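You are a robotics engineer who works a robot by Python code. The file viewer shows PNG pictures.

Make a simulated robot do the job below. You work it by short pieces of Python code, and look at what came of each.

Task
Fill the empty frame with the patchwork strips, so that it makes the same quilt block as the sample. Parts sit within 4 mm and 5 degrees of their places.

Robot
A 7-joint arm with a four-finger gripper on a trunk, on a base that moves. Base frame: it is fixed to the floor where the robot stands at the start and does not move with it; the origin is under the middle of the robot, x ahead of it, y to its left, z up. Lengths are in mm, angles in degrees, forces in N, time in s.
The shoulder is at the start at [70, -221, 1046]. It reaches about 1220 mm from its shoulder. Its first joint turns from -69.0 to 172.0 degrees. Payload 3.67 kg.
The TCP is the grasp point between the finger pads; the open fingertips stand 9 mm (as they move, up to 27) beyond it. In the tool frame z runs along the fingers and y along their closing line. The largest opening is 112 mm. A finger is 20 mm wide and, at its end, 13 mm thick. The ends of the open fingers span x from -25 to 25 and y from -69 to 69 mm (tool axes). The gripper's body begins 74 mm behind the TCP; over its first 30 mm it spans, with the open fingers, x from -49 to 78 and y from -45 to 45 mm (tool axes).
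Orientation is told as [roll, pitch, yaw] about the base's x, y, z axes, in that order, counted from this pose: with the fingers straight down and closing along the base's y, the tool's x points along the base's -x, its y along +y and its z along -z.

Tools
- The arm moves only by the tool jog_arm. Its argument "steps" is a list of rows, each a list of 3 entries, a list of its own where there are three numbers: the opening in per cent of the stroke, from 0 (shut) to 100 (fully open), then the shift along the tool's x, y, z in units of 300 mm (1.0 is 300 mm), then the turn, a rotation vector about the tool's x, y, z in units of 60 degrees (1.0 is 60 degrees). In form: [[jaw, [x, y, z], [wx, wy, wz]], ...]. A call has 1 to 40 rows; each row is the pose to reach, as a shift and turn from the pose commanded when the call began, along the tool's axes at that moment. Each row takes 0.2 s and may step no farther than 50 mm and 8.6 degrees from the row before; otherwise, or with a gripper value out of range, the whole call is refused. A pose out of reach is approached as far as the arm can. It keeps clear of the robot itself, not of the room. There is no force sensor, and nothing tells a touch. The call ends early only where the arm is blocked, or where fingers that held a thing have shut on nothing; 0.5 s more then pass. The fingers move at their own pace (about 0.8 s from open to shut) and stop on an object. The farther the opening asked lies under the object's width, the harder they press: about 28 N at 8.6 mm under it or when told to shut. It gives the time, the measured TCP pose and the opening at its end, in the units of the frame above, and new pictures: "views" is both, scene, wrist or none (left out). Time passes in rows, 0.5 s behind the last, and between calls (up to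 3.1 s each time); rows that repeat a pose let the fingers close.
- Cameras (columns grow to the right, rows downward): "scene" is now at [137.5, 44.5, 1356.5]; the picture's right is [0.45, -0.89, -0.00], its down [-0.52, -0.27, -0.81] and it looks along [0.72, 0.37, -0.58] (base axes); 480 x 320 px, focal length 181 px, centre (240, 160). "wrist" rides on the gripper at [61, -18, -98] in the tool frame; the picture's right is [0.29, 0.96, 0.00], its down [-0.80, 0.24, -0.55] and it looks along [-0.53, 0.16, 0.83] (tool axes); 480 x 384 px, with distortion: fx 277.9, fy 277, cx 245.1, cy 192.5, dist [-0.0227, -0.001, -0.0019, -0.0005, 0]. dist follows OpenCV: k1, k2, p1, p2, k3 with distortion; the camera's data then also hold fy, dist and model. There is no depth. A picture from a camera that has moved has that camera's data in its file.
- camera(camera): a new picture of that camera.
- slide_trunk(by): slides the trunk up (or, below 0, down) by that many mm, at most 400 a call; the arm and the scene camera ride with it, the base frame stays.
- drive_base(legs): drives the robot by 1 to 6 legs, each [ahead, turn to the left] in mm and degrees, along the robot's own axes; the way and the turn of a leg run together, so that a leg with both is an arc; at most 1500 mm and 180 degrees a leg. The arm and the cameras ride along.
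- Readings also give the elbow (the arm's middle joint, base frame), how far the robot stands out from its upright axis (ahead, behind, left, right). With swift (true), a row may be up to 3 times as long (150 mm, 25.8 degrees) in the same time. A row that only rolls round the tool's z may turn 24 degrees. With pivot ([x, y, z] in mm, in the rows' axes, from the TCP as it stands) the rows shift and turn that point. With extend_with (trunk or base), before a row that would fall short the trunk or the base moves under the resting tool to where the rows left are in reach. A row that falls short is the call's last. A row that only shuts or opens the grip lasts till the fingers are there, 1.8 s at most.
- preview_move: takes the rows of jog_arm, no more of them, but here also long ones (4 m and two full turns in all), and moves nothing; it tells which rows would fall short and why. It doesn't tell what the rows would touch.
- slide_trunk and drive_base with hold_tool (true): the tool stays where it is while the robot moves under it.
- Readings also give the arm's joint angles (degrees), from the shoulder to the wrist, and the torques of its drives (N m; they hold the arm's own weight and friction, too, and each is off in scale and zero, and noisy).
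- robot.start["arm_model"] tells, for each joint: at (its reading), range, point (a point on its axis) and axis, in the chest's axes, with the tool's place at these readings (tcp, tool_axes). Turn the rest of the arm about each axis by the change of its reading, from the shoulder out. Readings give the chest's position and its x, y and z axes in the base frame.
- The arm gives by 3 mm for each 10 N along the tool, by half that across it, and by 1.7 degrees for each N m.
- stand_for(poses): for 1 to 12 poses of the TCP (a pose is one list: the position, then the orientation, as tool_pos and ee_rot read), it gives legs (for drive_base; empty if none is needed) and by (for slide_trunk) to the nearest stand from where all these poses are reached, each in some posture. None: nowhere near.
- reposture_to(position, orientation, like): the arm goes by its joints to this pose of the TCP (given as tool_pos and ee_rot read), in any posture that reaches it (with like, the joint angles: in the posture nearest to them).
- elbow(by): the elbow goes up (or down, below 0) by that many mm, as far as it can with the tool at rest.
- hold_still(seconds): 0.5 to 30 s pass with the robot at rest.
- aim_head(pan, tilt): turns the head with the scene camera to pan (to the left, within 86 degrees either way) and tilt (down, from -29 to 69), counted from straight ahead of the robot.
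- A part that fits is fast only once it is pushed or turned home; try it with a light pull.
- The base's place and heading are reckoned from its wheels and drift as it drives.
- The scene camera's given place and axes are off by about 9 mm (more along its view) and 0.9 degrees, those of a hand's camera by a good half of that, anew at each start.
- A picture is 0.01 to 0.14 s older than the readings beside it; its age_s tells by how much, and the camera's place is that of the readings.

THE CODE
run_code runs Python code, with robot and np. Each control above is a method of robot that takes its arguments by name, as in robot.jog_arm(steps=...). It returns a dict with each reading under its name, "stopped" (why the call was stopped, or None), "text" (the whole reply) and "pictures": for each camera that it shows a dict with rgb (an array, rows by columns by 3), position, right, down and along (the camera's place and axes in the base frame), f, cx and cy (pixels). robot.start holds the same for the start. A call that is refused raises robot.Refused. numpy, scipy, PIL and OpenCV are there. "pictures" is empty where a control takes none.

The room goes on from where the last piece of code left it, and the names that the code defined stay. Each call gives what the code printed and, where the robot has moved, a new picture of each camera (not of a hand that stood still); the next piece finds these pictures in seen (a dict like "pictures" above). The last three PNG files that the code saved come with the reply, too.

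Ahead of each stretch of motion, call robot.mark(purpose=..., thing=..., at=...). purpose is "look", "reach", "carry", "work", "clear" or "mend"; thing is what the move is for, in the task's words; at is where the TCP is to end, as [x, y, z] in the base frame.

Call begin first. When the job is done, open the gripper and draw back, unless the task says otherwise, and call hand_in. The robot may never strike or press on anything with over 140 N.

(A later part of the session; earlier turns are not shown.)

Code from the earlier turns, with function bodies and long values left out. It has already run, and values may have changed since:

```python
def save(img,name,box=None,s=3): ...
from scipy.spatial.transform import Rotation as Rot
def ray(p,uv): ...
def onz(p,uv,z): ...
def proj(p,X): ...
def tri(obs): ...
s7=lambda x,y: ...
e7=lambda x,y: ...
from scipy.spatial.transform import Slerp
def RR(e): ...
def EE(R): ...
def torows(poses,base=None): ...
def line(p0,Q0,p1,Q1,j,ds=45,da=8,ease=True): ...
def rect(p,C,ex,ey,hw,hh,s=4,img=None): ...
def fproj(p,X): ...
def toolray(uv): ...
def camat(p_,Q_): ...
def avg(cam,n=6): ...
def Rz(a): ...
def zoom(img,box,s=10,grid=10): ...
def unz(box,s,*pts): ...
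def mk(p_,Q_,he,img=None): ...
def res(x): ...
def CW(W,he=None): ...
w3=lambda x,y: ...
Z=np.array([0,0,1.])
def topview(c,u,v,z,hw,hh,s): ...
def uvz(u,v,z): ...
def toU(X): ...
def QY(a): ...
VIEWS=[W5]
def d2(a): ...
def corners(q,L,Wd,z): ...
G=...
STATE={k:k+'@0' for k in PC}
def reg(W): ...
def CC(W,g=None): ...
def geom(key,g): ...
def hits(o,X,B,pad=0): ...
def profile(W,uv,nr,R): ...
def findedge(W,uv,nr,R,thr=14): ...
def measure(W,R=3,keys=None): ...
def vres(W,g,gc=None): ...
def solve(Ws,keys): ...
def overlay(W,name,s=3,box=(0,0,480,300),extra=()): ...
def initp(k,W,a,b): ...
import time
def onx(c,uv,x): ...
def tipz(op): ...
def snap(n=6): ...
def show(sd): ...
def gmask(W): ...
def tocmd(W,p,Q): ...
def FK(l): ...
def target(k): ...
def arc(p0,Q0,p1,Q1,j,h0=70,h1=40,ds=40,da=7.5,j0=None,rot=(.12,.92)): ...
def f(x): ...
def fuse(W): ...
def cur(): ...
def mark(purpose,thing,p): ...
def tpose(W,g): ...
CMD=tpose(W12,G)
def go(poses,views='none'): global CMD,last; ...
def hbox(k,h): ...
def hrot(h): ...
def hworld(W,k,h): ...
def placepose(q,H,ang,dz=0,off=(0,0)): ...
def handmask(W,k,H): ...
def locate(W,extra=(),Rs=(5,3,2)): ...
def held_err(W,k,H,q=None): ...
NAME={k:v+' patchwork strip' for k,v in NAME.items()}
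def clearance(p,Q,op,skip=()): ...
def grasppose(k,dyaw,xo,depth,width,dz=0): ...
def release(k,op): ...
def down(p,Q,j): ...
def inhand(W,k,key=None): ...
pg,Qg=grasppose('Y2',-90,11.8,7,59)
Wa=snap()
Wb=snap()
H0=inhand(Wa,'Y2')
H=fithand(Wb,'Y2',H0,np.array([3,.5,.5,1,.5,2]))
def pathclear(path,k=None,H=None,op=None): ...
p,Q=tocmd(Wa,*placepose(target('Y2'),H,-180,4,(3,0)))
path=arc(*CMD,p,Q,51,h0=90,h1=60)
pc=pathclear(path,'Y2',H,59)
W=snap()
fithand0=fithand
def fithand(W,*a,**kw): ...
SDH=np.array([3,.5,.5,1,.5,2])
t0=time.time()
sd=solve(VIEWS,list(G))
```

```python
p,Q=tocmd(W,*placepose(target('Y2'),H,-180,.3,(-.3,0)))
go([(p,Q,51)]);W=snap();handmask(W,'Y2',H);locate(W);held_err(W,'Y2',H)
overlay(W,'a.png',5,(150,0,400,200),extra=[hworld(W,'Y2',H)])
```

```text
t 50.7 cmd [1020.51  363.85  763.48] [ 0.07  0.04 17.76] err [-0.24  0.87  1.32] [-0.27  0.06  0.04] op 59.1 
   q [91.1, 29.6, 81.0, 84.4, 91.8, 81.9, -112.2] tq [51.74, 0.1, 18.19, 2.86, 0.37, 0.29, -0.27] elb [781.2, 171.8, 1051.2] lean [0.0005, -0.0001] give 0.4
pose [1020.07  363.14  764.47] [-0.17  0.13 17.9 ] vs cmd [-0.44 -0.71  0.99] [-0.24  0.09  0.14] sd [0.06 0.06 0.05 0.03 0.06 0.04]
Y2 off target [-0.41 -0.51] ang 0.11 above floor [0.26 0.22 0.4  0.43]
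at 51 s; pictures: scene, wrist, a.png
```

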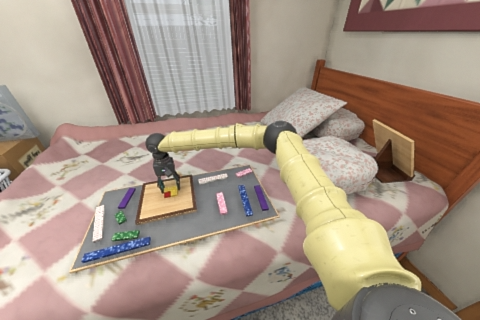

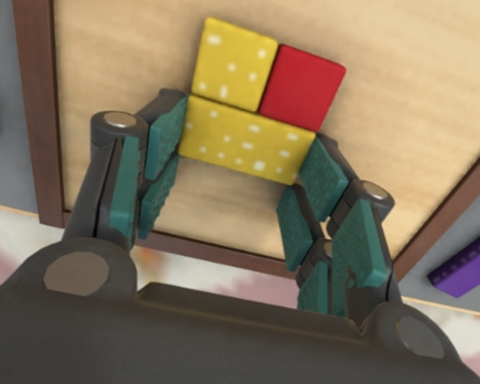

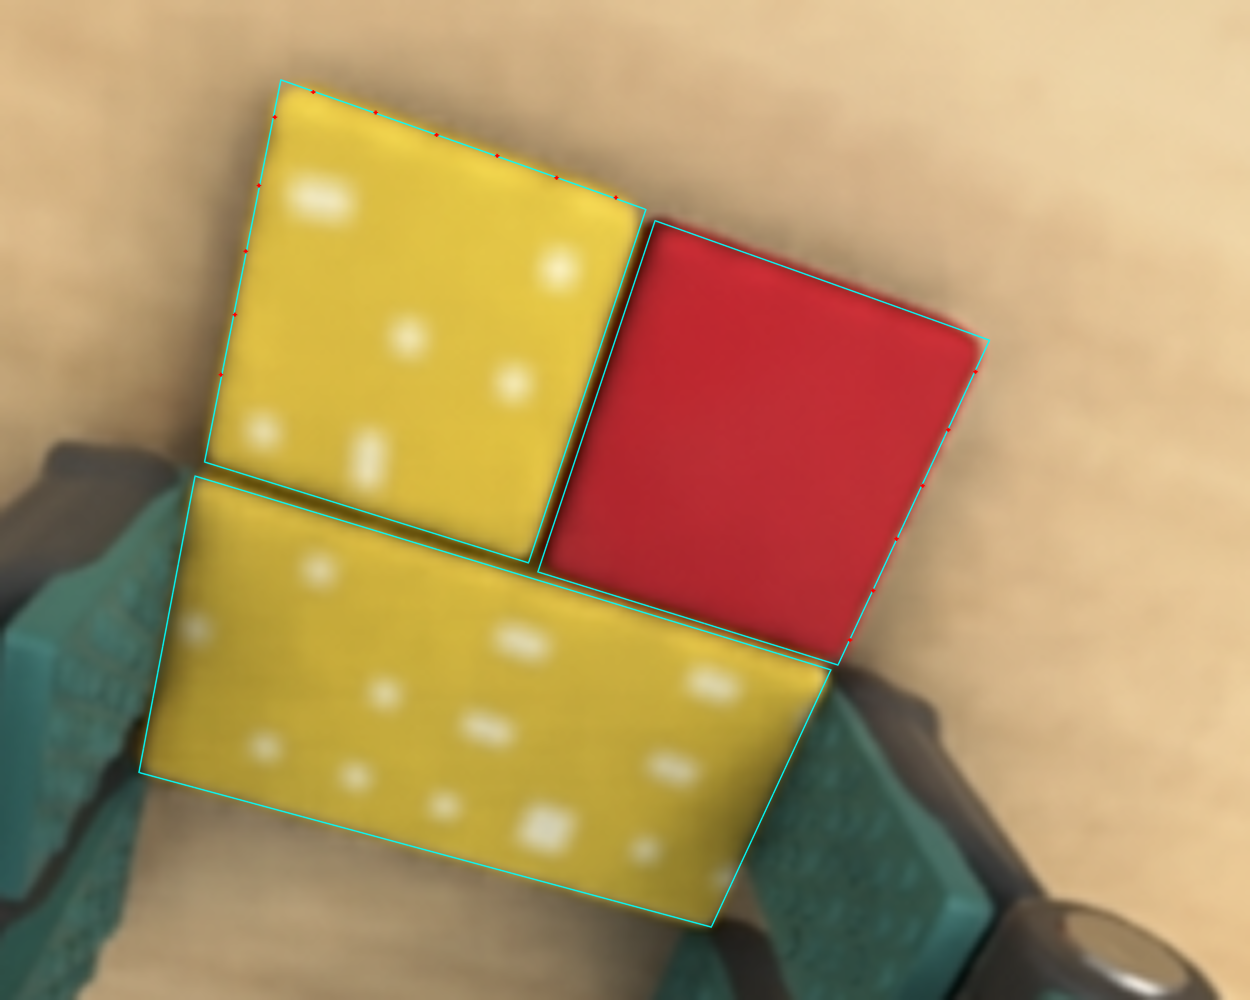

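```python
Wr=release('Y2',69);overlay(Wr,'a.png')
p,Q=tocmd(Wr,*grasppose('G2',-90,-13,7,59,20));path=arc(*CMD,p,Q,69,h0=80,h1=50);print(pathclear(path))
mark('reach',NAME['G2'],p-20*Z)
go(path);W=snap();locate(W,['G2@0','G3@0','U4@0','W6@0','B7@0'],(8,4,2));overlay(W,'b.png');print(inhand(W,'G2'))
```

```text
t 51.2 cmd [1020.51  363.85  763.48] [ 0.07  0.04 17.76] err [-0.46  0.1  -0.28] [-0.17  0.06  0.04] op 69.1 
   q [91.1, 29.7, 81.0, 84.5, 91.8, 81.9, -112.1] tq [53.36, 0.93, 18.5, 1.91, 0.1, 0.11, 0.02] elb [780.5, 170.4, 1052.2] lean [0.0004, -0.0002] give -1.1
pose [1019.23  363.09  763.99] [-0.14  0.16 17.86] vs cmd [-1.28 -0.76  0.51] [-0.22  0.12  0.1 ] sd [0.06 0.05 0.05 0.03 0.06 0.04]
Y2 placed off [-0.69 -0.54 -0.52]
{'Y1@1': 5.6, 'Y2@1': 4.0, 'R': 5.9}
t 54.3 cmd [909.24 575.8  771.41] [  0.21   0.13 -44.36] err [-1.52  0.8   0.69] [-0.01 -0.03 -0.24] op 69.1 
   q [92.4, 10.9, 80.1, 81.5, 93.6, 80.7, -34.2] tq [53.51, 1.83, 18.05, 1.44, -0.07, -0.03, -0.1] elb [745.8, 340.0, 1065.0] lean [0.0002, 0.0] give -0.2
pose [907.88 575.61 771.45] [  0.16   0.02 -44.58] vs cmd [-1.36 -0.19  0.04] [-0.05 -0.11 -0.22] sd [0.57 0.39 0.24 0.11 0.13 0.14]
[-13.07  -1.04  37.41  91.82   0.16  -0.02]
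at 54 s; pictures: scene, wrist, a.png, b.png
```

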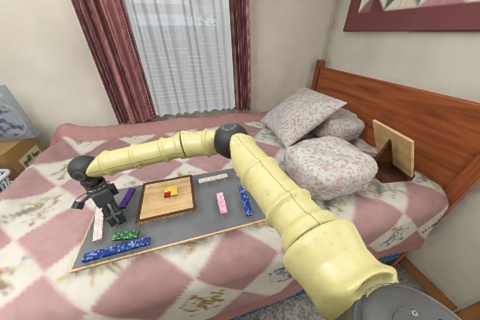

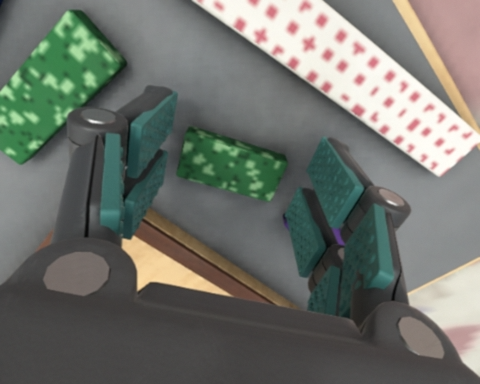

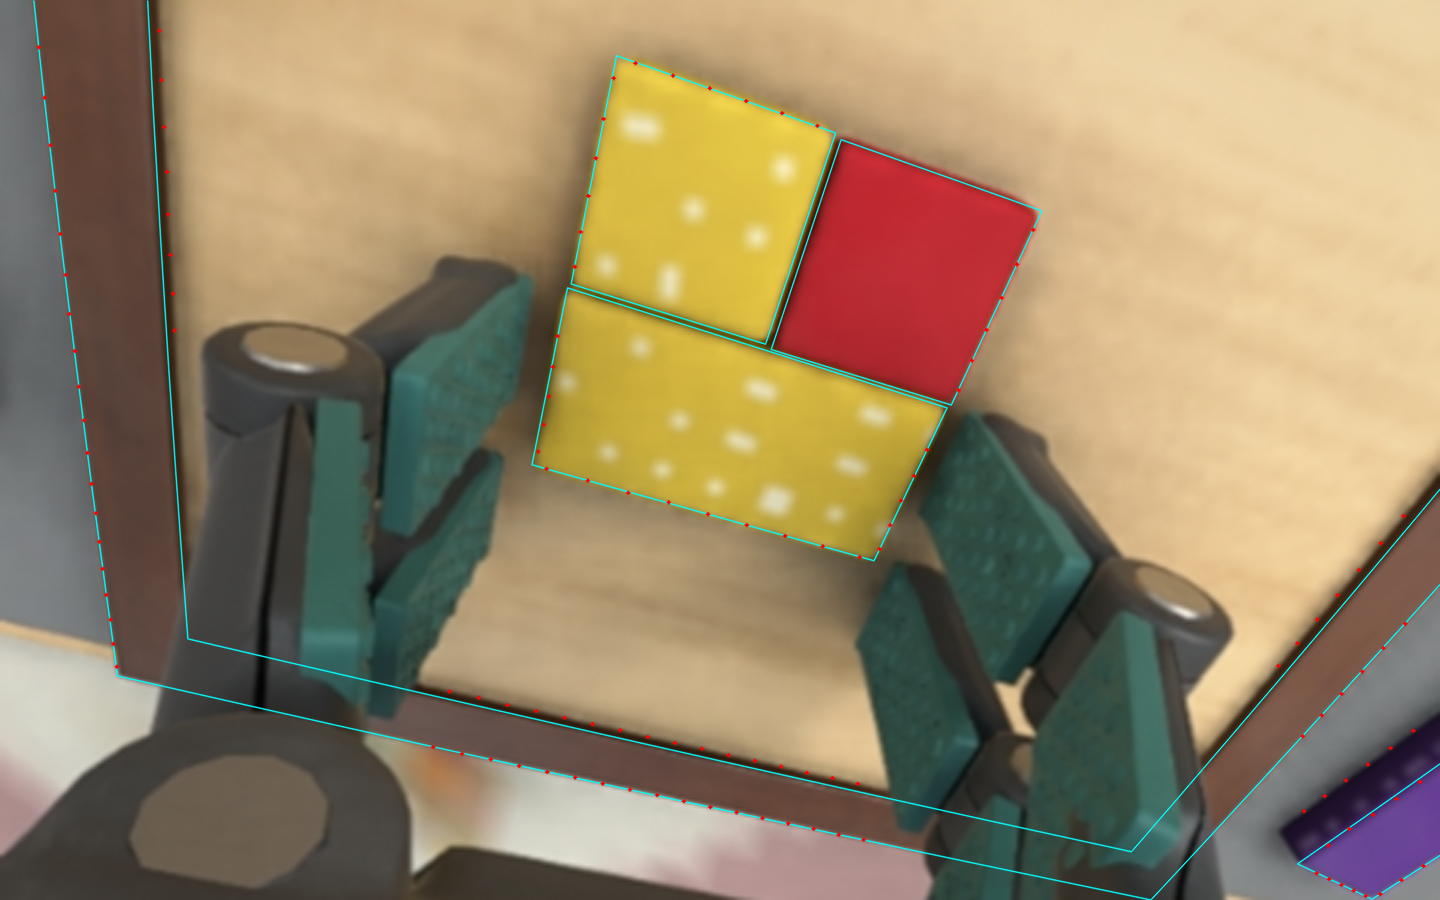

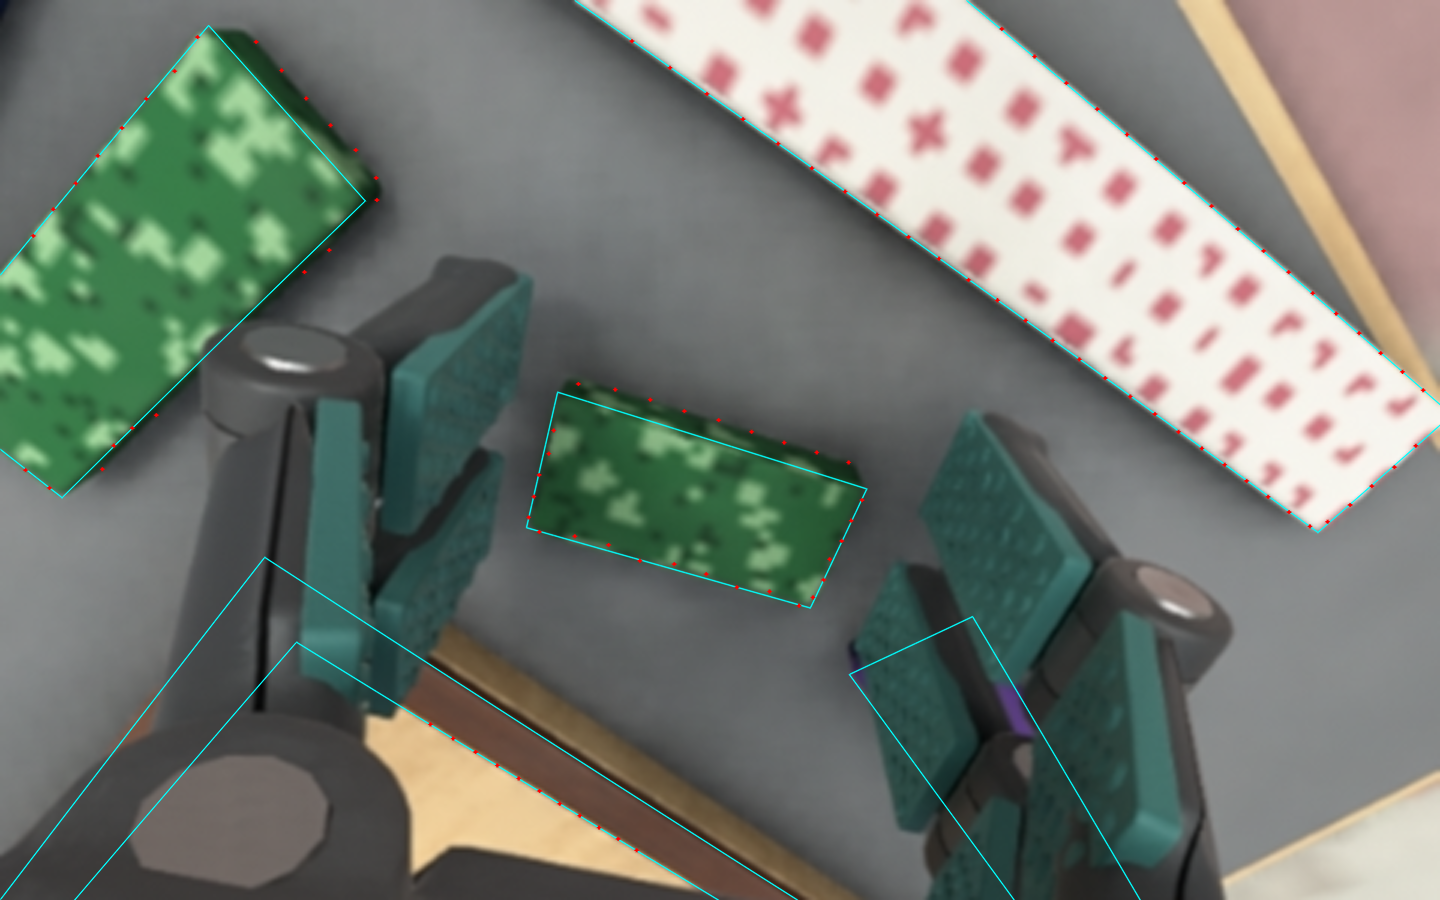

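```python
def down(p,Q,j):
    p0=CMD[0];d=p0[2]-p[2]
    return [(p+Z*d*f,Q,j) for f in(.5,.12,.02,0)]
def pick(k,W,dyaw,xo,depth,width,op,sq=8.5):
    global H,H0,Wa,Wb,JG
    pg,Qg=grasppose(k,dyaw,xo,depth,width);cl=clearance(pg,Qg,op,[k]);print('clear',cl);assert min(list(cl.values())+[9])>1
    go(down(*tocmd(W,pg,Qg),op));Wa=snap();locate(Wa,[k+'@0'],(3,2));H0=inhand(Wa,k);print('before',H0,'depth',tipz(width)-H0[2])
    assert abs(tipz(width)-H0[2]-depth)<(1.5 if depth>5 else .7)
    grip(k,width,sq)
def grip(k,width,sq=8.5):
    global H,Wb,JG
    JG=width-sq;go([(*CMD,JG)]);del STATE[k];Wb=snap();h=H0.copy();h[1]=0;h[3]=round(h[3]/90)*90
    H=fithand(Wb,k,h,SDH);handmask(Wb,k,H);locate(Wb,(),(3,2));overlay(Wb,'a.png',extra=[hworld(Wb,k,H)])
pick('G2',W,-90,-13,7,59,67)
```

```text
clear {'G3@0': 18.1, 'U4@0': 8.3, 'W6@0': 12.7}
t 55.2 cmd [908.8  575.5  751.88] [  0.05   0.11 -46.19] err [-1.4   1.09  0.32] [ 0.05 -0.11 -0.11] op 66.3 
   q [90.9, 10.7, 80.0, 81.1, 92.5, 80.4, -32.5] tq [54.27, 0.74, 18.29, 2.4, -0.04, -0.01, -0.03] elb [744.9, 339.8, 1055.6] lean [0.0001, 0.0001] give -0.8
pose [908.75 575.61 752.79] [ -0.08  -0.16 -46.27] vs cmd [-0.05  0.11  0.92] [-0.13 -0.28 -0.08] sd [0.17 0.12 0.16 0.1  0.13 0.05]
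before [-13.17   0.36  18.8   89.77  -0.08   0.16] depth 6.089308900857848
t 55.7 cmd [908.8  575.5  751.88] [  0.05   0.11 -46.19] err [-1.14  0.91  0.02] [ 0.05 -0.11 -0.11] op 59.2 
   q [90.9, 10.7, 79.9, 81.1, 92.5, 80.4, -32.6] tq [53.14, -0.18, 18.45, 1.35, 0.01, 0.04, -0.11] elb [744.9, 339.8, 1055.6] lean [0.0003, -0.0001] give -0.2
held [-13.07   0.    18.81  90.31  -0.17   0.32] +- [0.22 0.5  0.4  0.33 0.47 0.56]
pose [909.06 575.41 752.15] [ -0.05  -0.05 -46.27] vs cmd [ 0.26 -0.1   0.27] [-0.1  -0.17 -0.08] sd [0.17 0.13 0.28 0.14 0.14 0.05]
at 56 s; pictures: scene, wrist, a.png
```

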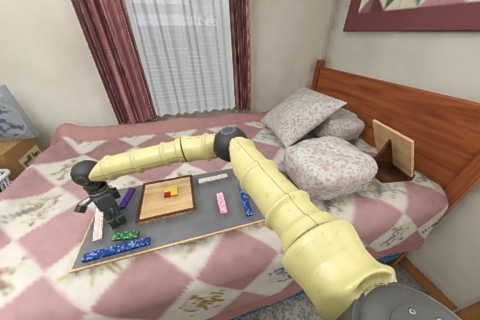

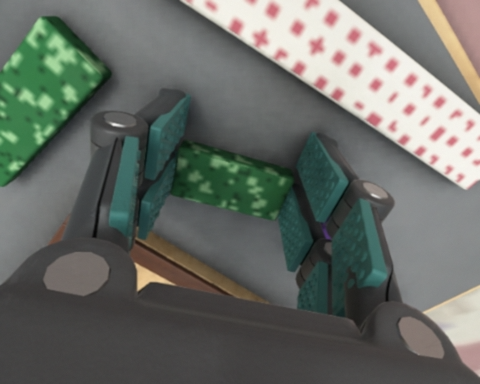

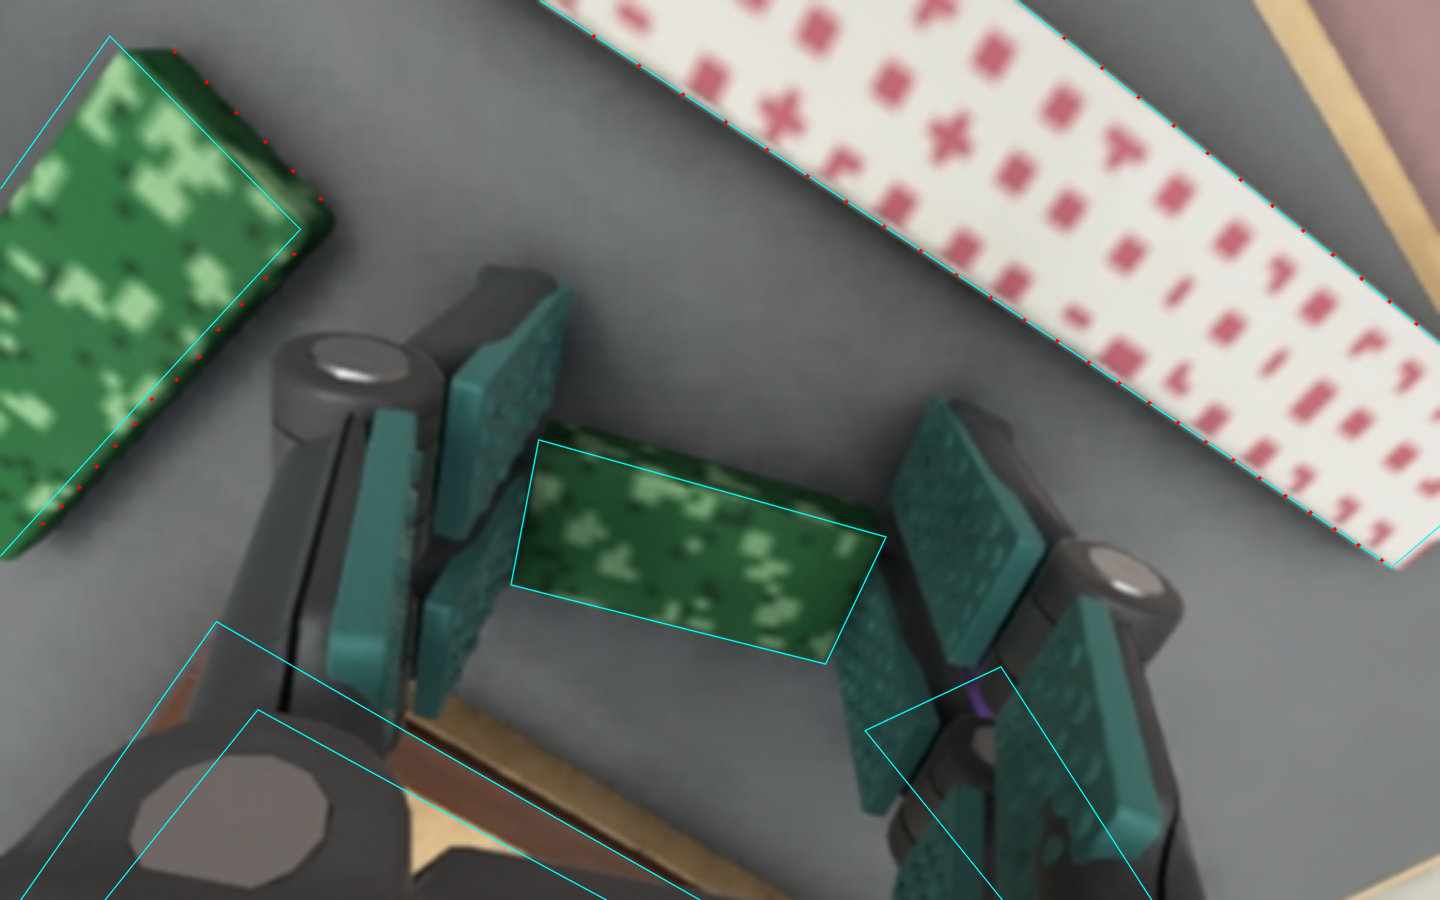

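```python
OFF=uvz(-1.2,-.6,.7)
def snap(n=6):
    prev=VIEWS[-1];W=avg('wrist',n);W['cmd0']=CMD;W['cmd']=fuse(W);VIEWS.append(W);reg(W)
    off=tpose(prev,G)[0]-prev['cmd0'][0] if np.linalg.norm(prev['cmd0'][0]-CMD[0])<40 else OFF
    G[W['id']][:3]=.7*(CMD[0]+off-tpose(W,G)[0]);return W
def carry(k,ang,dz,off,width,h0=90,h1=60,minc=2):
    global W
    p,Q=placepose(target(k),H,ang,dz,off);p=p-OFF;path=arc(*CMD,p,Q,JG,h0=h0,h1=h1);pc=pathclear([(a+OFF,b,c) for a,b,c in path],k,H,width);print(EE(Q),pc)
    assert min(list(pc.values())+[9])>minc
    mark('carry',NAME[k],p-dz*Z);go(path)
    W=snap();handmask(W,k,H);locate(W,(),(6,3,2));h=fithand(W,k,H,SDH);held_err(W,k,H);overlay(W,'a.png',extra=[hworld(W,k,H)]);return h
def ease(p,Q,j,fs=(.7,1,1)):
    sl=Slerp([0,1],Rot.from_matrix([CMD[1],Q]));return [(CMD[0]+(p-CMD[0])*f,sl(f).as_matrix(),j) for f in fs]
def seat(k,ang,dz,off,da=0):
    global W
    q=target(k)+[0,0,da];p,Q=tocmd(W,*placepose(q,H,ang,dz,off));go(ease(p,Q,JG,(.7,.97,1)));W=snap();handmask(W,k,H);locate(W,(),(4,2));held_err(W,k,H);overlay(W,'a.png',extra=[hworld(W,k,H)])
H[3:]=[90.1,0,.1]
carry('G2',-180,4,(0,3.5),59)
```

```text
[  0.    -0.1  -72.21] {'U4@0': 10.3, 'Y2@1': 5.0, 'R': 4.5}
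t 57.9 cmd [995.08 425.86 767.71] [  0.    -0.1  -72.21] err [-1.35 -0.35  1.19] [ 0.2   0.   -0.09] op 59.2 
   q [92.9, 24.3, 78.8, 83.9, 93.6, 80.5, -17.6] tq [54.14, 0.16, 19.11, 1.43, 0.13, 0.09, -0.04] elb [776.0, 225.4, 1068.5] lean [0.0003, -0.0001] give -0.4
pose [994.29 424.89 768.6 ] [ -0.01  -0.01 -72.23] vs cmd [-0.79 -0.97  0.89] [-0.01  0.09 -0.02] sd [0.09 0.07 0.07 0.06 0.06 0.04]
held [-13.07   0.    18.55  90.13   0.1    0.61] +- [0.22 0.5  0.41 0.33 0.47 0.63]
G2 off target [0.4  3.17] ang -0.02 above floor [4.14 4.19 4.2  4.15]
at 58 s; pictures: scene, wrist, a.png
```

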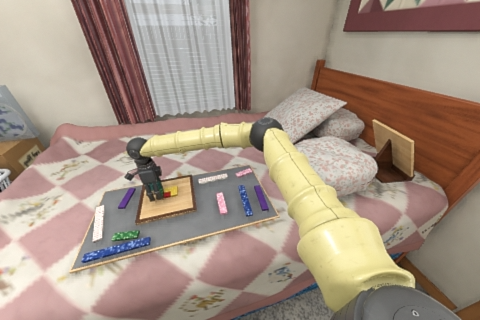

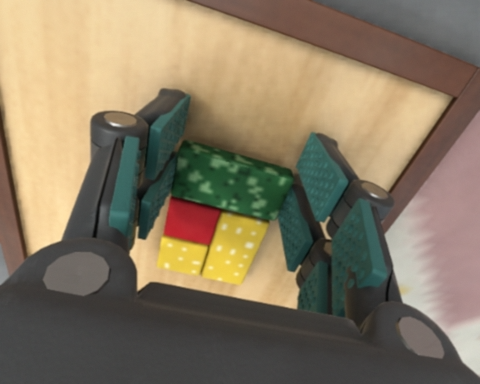

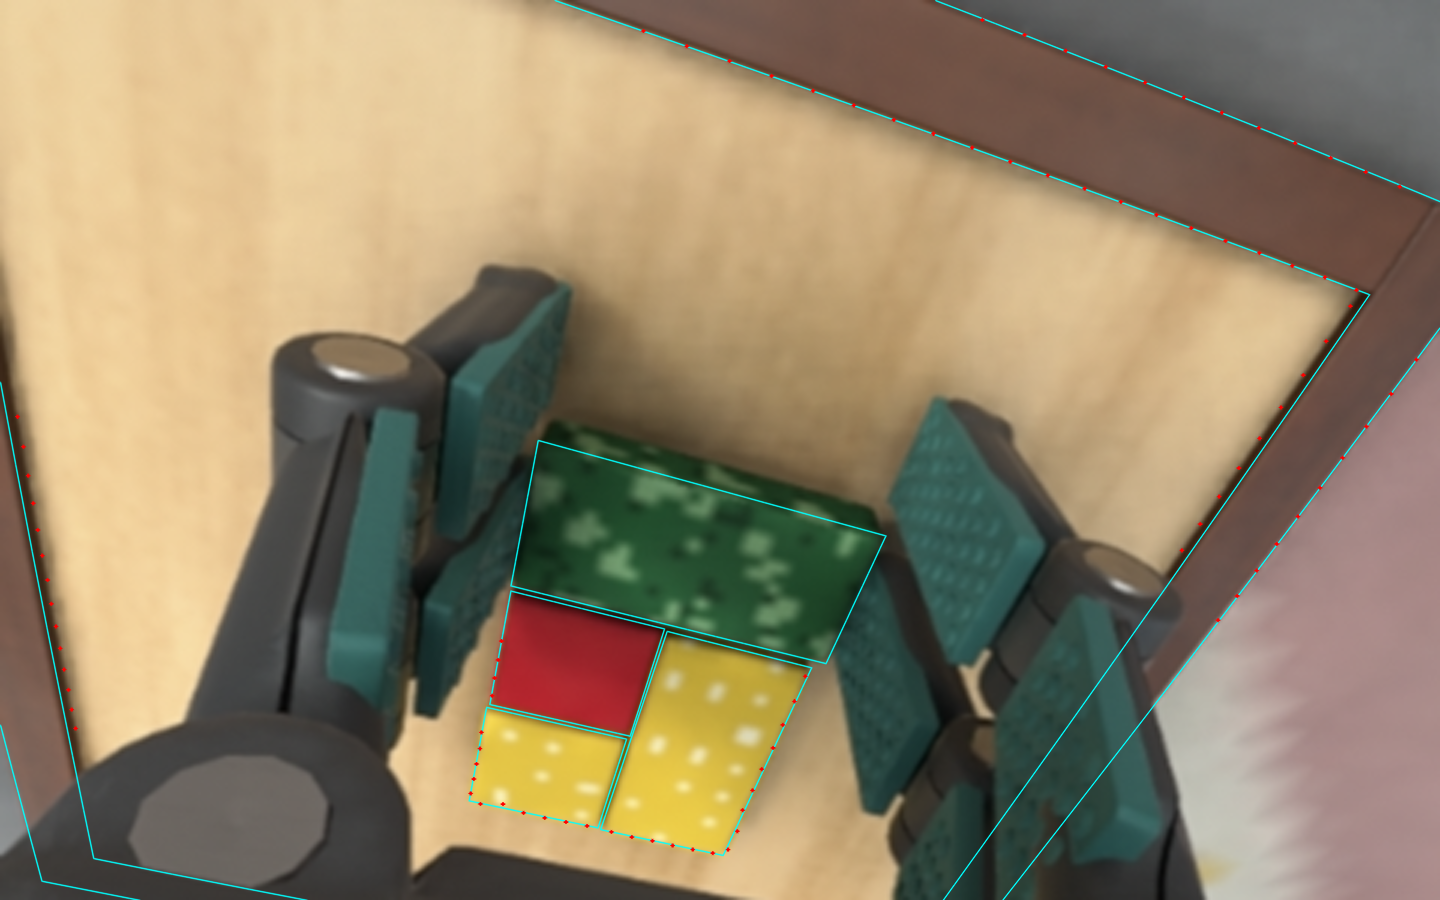

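```python
seat('G2',-180,.4,(-.1,-.2))
```

```text
t 58.7 cmd [994.57 422.53 763.92] [  0.01  -0.19 -72.19] err [-0.89  0.38 -1.02] [ 0.09 -0.01 -0.11] op 59.2 
   q [92.7, 24.6, 78.6, 84.2, 93.4, 80.2, -17.5] tq [53.54, -0.51, 18.97, 1.43, 0.28, 0.33, -0.03] elb [776.3, 217.0, 1066.1] lean [0.0004, -0.0001] give -1.8
pose [993.46 422.04 764.37] [ -0.03  -0.02 -72.23] vs cmd [-1.11 -0.49  0.45] [-0.04  0.16 -0.04] sd [0.08 0.07 0.08 0.07 0.07 0.04]
G2 off target [-0.44  0.32] ang -0.02 above floor [-0.09 -0.05 -0.02 -0.06]
at 59 s; pictures: scene, wrist, a.png
```

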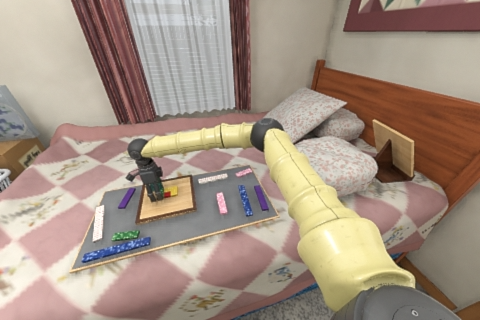

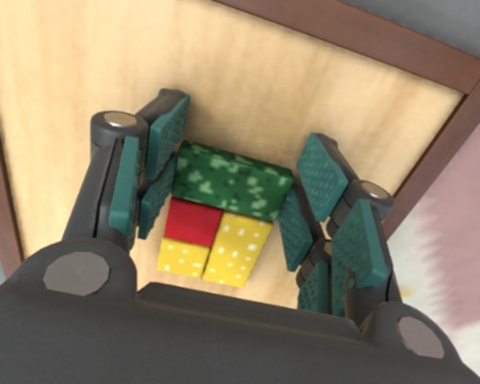

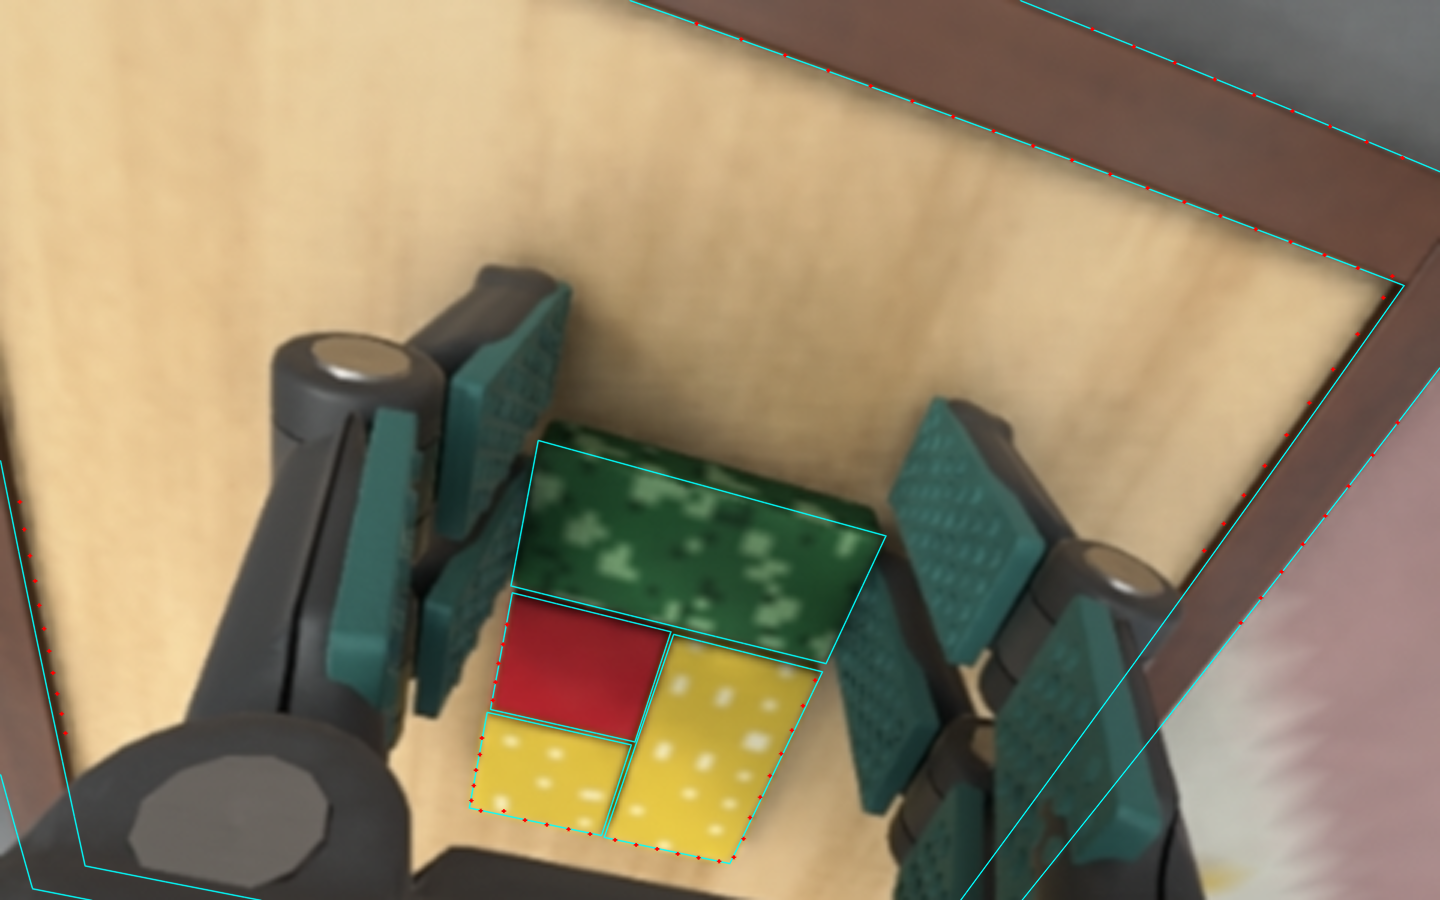

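```python
Wr=release('G2',69);overlay(Wr,'a.png')
def reach(k,dyaw,xo,depth,width,op,j0,hov=16,h0=70,h1=50,free=None):
    global W
    p,Q=grasppose(k,dyaw,xo,depth,width,hov);print('clear',clearance(p,Q,op,[k]));p=p-OFF;path=arc(*CMD,p,Q,op,h0=h0,h1=h1,j0=j0);print(pathclear([(a+OFF,b,c) for a,b,c in path]))
    pv=robot.preview_move(steps=torows(path,CMD))['text'];assert pv=='every row is in reach',pv
    mark('reach',NAME[k],p-hov*Z);go(path);W=snap();locate(W,free or [k+'@0'],(8,4,2));overlay(W,'b.png');print('seen at',inhand(W,k))
reach('G3',-180,0,3.7,29,37,69,free=['G3@0','B7@0'])
```

```text
t 59.3 cmd [994.57 422.53 763.92] [  0.01  -0.19 -72.19] err [-0.7   0.33 -1.32] [ 0.09  0.09 -0.11] op 68.4 
   q [92.7, 24.6, 78.6, 84.2, 93.4, 80.2, -17.6] tq [54.05, 0.14, 18.49, 2.03, -0.03, 0.04, -0.2] elb [776.3, 217.0, 1066.1] lean [0.0003, -0.0001] give -2.1
pose [993.68 421.95 764.07] [ -0.04   0.01 -72.22] vs cmd [-0.88 -0.58  0.15] [-0.05  0.19 -0.03] sd [0.07 0.07 0.08 0.07 0.06 0.04]
G2 placed off [-0.68  0.48 -0.22]
clear {'B7@0': -1.7, 'Fo': 14.3}
{'Y2@1': 7.2, 'G2@1': 3.7, 'R': 6.1}
t 61.8 cmd [818.84 526.99 772.63] [  0.     0.   -81.68] err [-0.36  0.28  0.87] [ 0.2   0.1  -0.12] op 36.8 
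   q [94.0, 17.0, 79.1, 99.0, 92.1, 79.8, 14.3] tq [49.01, 0.95, 19.07, 1.3, 0.13, 0.21, -0.18] elb [759.7, 283.1, 1078.9] lean [0.0003, -0.0001] give -0.8
pose [818.23 525.96 773.87] [  0.18  -0.03 -81.78] vs cmd [-0.6  -1.03  1.24] [ 0.18 -0.03 -0.1 ] sd [0.53 0.34 0.34 0.14 0.08 0.1 ]
seen at [ 0.33  0.29 39.84 -0.02  0.18  0.03]
at 62 s; pictures: scene, wrist, a.png, b.png
```

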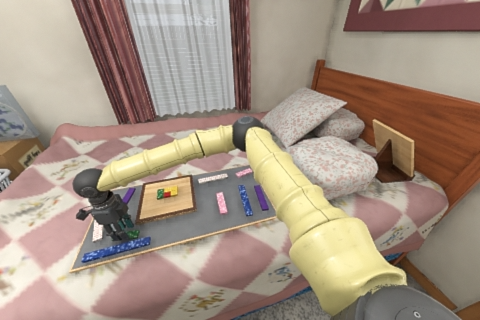

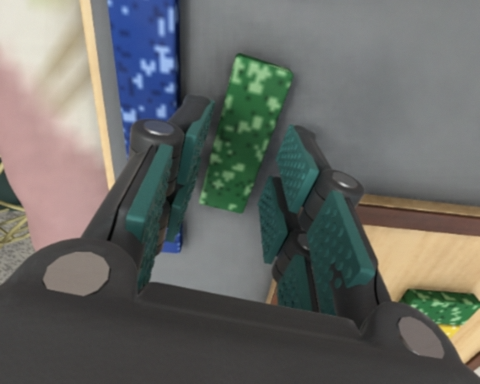

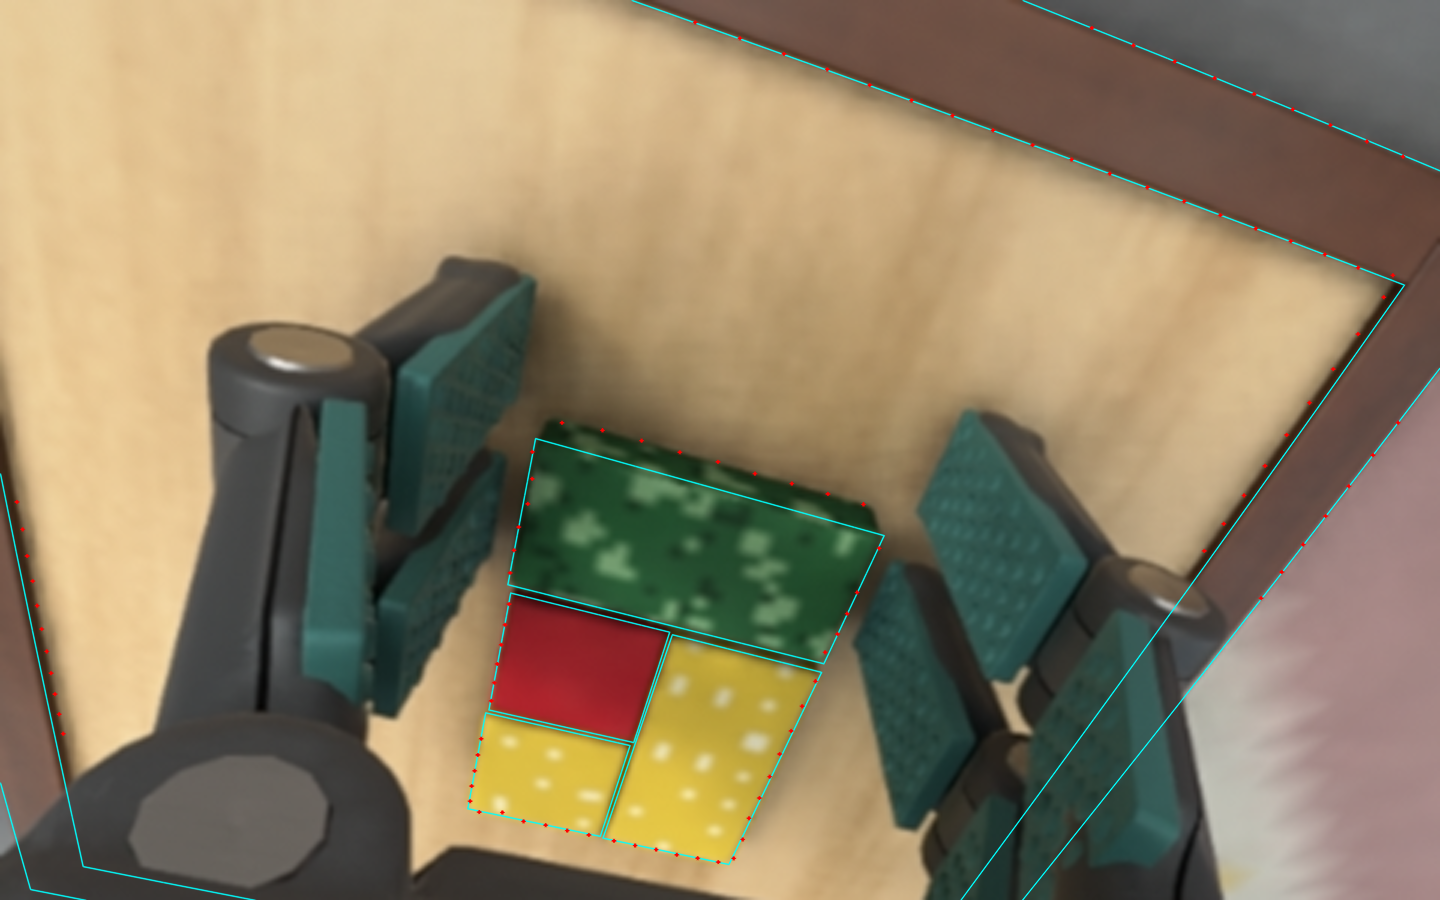

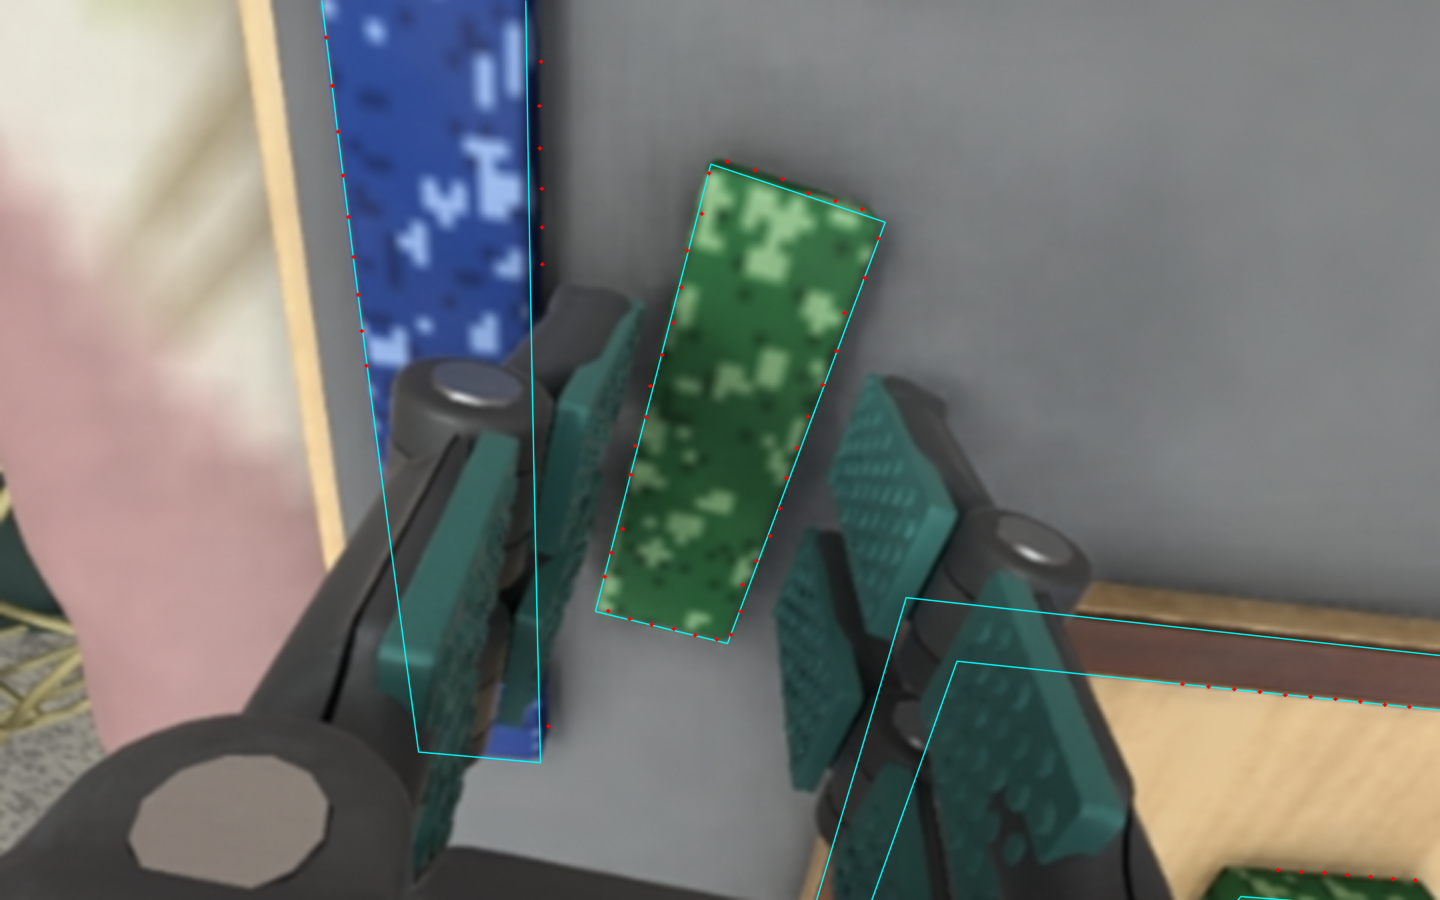

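```python
for v in VIEWS[-8:]:
    if np.linalg.norm(v['cmd0'][0]-Wa['cmd0'][0])<1:
        G[v['id']][:]=0;G[v['id']][:3]=v['cmd0'][0]+OFF-tpose(v,G)[0];measure(v,6)
def refit(n=12):
    vs=VIEWS[-n:];ks=[v['id'] for v in vs]+sorted({o[0] for v in vs for o in v['obs'] if '@' in o[0]})
    return solve(VIEWS,ks)
t0=time.time();sd=solve(VIEWS,list(G))
for v in VIEWS: measure(v,2.5)
sd=solve(VIEWS,list(G));print(time.time()-t0)
for k in sd:
    if k[0]!='v' and '@' not in k: print(k,G[k],sd[k])
def placed():
    for k,s in STATE.items():
        if not s.endswith('@0'): print(k,G[s]-target(k),end='; ')
    print()
placed()
for v in VIEWS[8:]: print(v['id'],toU(tpose(v,G)[0]-v['cmd0'][0]),end=' ')
print(inhand(W,'G3'))
for xo in(0,-10,-14):
    for op in(33,35): print(xo,op,clearance(*grasppose('G3',-180,xo,3.7,29),op,['G3']))
```

```text
23.776278734207153
he [ 0.99  6.24 -5.73  0.54  0.38 -0.13] [0.13 0.15 0.14 0.05 0.05 0.05]
zb [723.79] [0.25]
T [10.13] [0.09]
w [29.99] [0.02]
c [1.03] [0.04]
F [978.71 378.86  -0.3 ] [0.31 0.28 0.06]
zf [735.51] [0.22]
rh [2.54] [0.1]
Fi [210.48] [0.17]
Fo [239.64] [0.21]
tilt [-0.04  0.01] [0.04 0.05]
b [0.1] [0.02]
odo [ 0.04 -0.23  0.03] [0.3  0.31 0.06]
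Y1 [-0.57  0.04 -0.09]; Y2 [-1.02 -0.58 -0.08]; G2 [-0.7   0.46 -0.15]; 
v8 [-0.85 -0.84  1.35] v9 [-1.37 -1.11  1.46] v10 [-1.18 -1.33  1.03] v11 [-1.2  -0.41  0.4 ] v12 [-0.87 -0.22  1.  ] v13 [-1.54 -0.72  0.93] v14 [-0.19 -0.16  0.82] v15 [-0.36 -0.56  0.86] v16 [-1.24 -0.61  0.37] v17 [-0.34 -0.2   0.04] v18 [-0.79 -0.22  0.57] v19 [-0.54 -0.38  0.24] v20 [-0.82 -0.79  0.76] v21 [-1.07 -0.31  0.33] v22 [-0.86 -0.39  0.02] v23 [-0.72 -0.9   1.41] [ 0.3   0.32 40.13 -0.15  0.14 -0.02]
0 33 {'B7@0': 1.2, 'Fo': 15.4}
0 35 {'B7@0': 0.2, 'Fo': 14.4}
-10 33 {'B7@0': 3.0, 'Fo': 16.1}
-10 35 {'B7@0': 2.0, 'Fo': 15.2}
-14 33 {'B7@0': 3.7, 'Fo': 17.7}
-14 35 {'B7@0': 2.7, 'Fo': 16.9}
at 62 s; pictures: none, as the robot has not moved
```

```python
OFF=uvz(-.85,-.55,.65)
pick('G3',W,-180,-10,3.5,29,33.7,7)
```

```text
clear {'B7@0': 2.6, 'Fo': 15.8}
t 62.6 cmd [820.96 537.09 756.  ] [ -0.14  -0.02 -81.53] err [-1.56  0.24  1.1 ] [ 0.24  0.12 -0.27] op 33.7 
   q [93.0, 15.7, 78.3, 97.3, 91.4, 78.9, 14.1] tq [49.42, 0.37, 18.59, 2.33, 0.01, -0.02, -0.01] elb [756.0, 295.9, 1068.0] lean [0.0003, 0.0] give 0.6
pose [820.16 536.33 757.05] [  0.08   0.03 -81.69] vs cmd [-0.81 -0.76  1.05] [ 0.21  0.05 -0.16] sd [0.23 0.34 0.29 0.14 0.1  0.1 ]
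before [-10.28  -0.07  23.13  -0.27   0.08  -0.03] depth 3.8644313880538768
t 63.3 cmd [820.96 537.09 756.  ] [ -0.14  -0.02 -81.53] err [-1.46  0.21  1.3 ] [ 0.24  0.12 -0.27] op 29.6 
   q [93.0, 15.7, 78.4, 97.3, 91.4, 78.9, 14.0] tq [48.95, 1.11, 18.06, 1.92, 0.07, 0.04, -0.13] elb [756.0, 295.9, 1068.0] lean [0.0002, -0.0001] give -0.2
held [-10.34  -0.09  23.25  -0.17   0.11   0.24] +- [0.12 0.13 0.38 0.17 0.46 0.37]
pose [820.16 536.22 757.07] [  0.07   0.05 -81.68] vs cmd [-0.8  -0.86  1.07] [ 0.21  0.07 -0.15] sd [0.25 0.36 0.33 0.14 0.1  0.11]
at 63 s; pictures: scene, wrist, a.png
```

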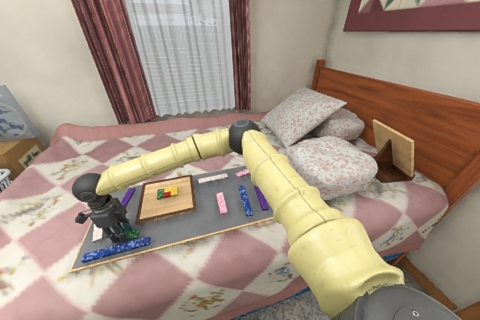

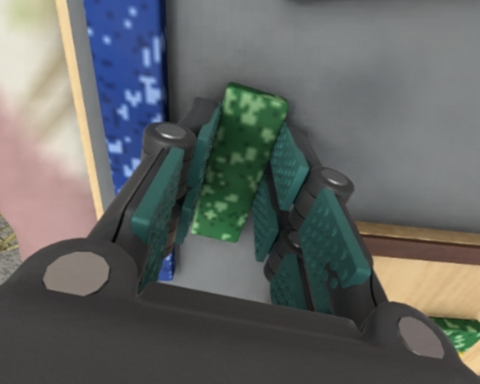

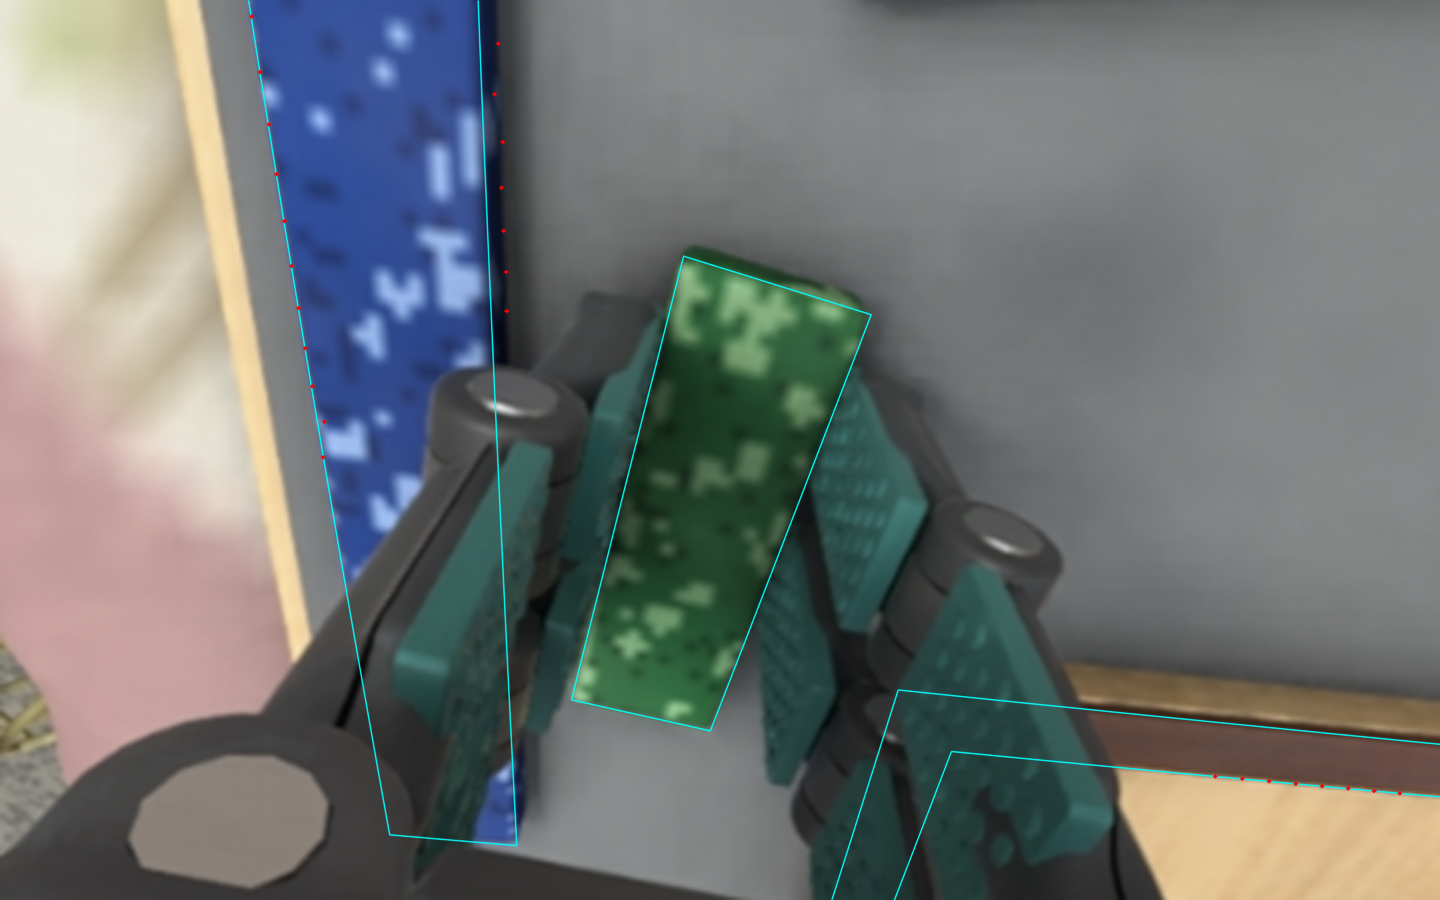

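```python
H=np.array([-10.33,-.05,23.2,-.1,0,.1])
carry('G3',-180,7.5,(-3.5,0),29)
# let the red square float in the fit, to see whether it has stayed
G['R@1']=G['F'].copy();Wt=dict(W);Wt['state']=dict(W['state'],R='R@1');Wu=dict(Wr);Wu['state']=dict(Wr['state'],R='R@1');measure(Wt,2);measure(Wu,2);print(solve([Wt,Wu],['R@1']),G['R@1']-G['F']);del G['R@1']
```

```text
[ -0.   -0.1 -72.4] {'B7@0': 5.2, 'Y1@1': 3.8, 'G2@1': 3.6, 'R': 3.7}
t 65.7 cmd [946.18 389.94 775.67] [ -0.   -0.1 -72.4] err [-0.86 -0.85  0.13] [ 0.   0.  -0.2] op 29.6 
   q [94.1, 29.8, 78.4, 94.6, 92.8, 80.3, -12.2] tq [51.86, -0.54, 18.43, 2.43, -0.05, 0.07, -0.13] elb [782.9, 170.4, 1074.9] lean [0.0004, -0.0001] give 0.1
pose [945.42 388.72 776.28] [ -0.02  -0.08 -72.46] vs cmd [-0.76 -1.22  0.61] [-0.02  0.02 -0.07] sd [0.16 0.18 0.13 0.06 0.09 0.08]
held [-10.42  -0.03  23.33  -0.01   0.1    0.23] +- [0.13 0.13 0.38 0.17 0.46 0.36]
G3 off target [-3.43 -0.66] ang -0.07 above floor [7.47 7.48 7.45 7.44]
{'R@1': array([0.08, 5.  , 0.55])} [ 0.01 -0.    0.11]
at 66 s; pictures: scene, wrist, a.png
```

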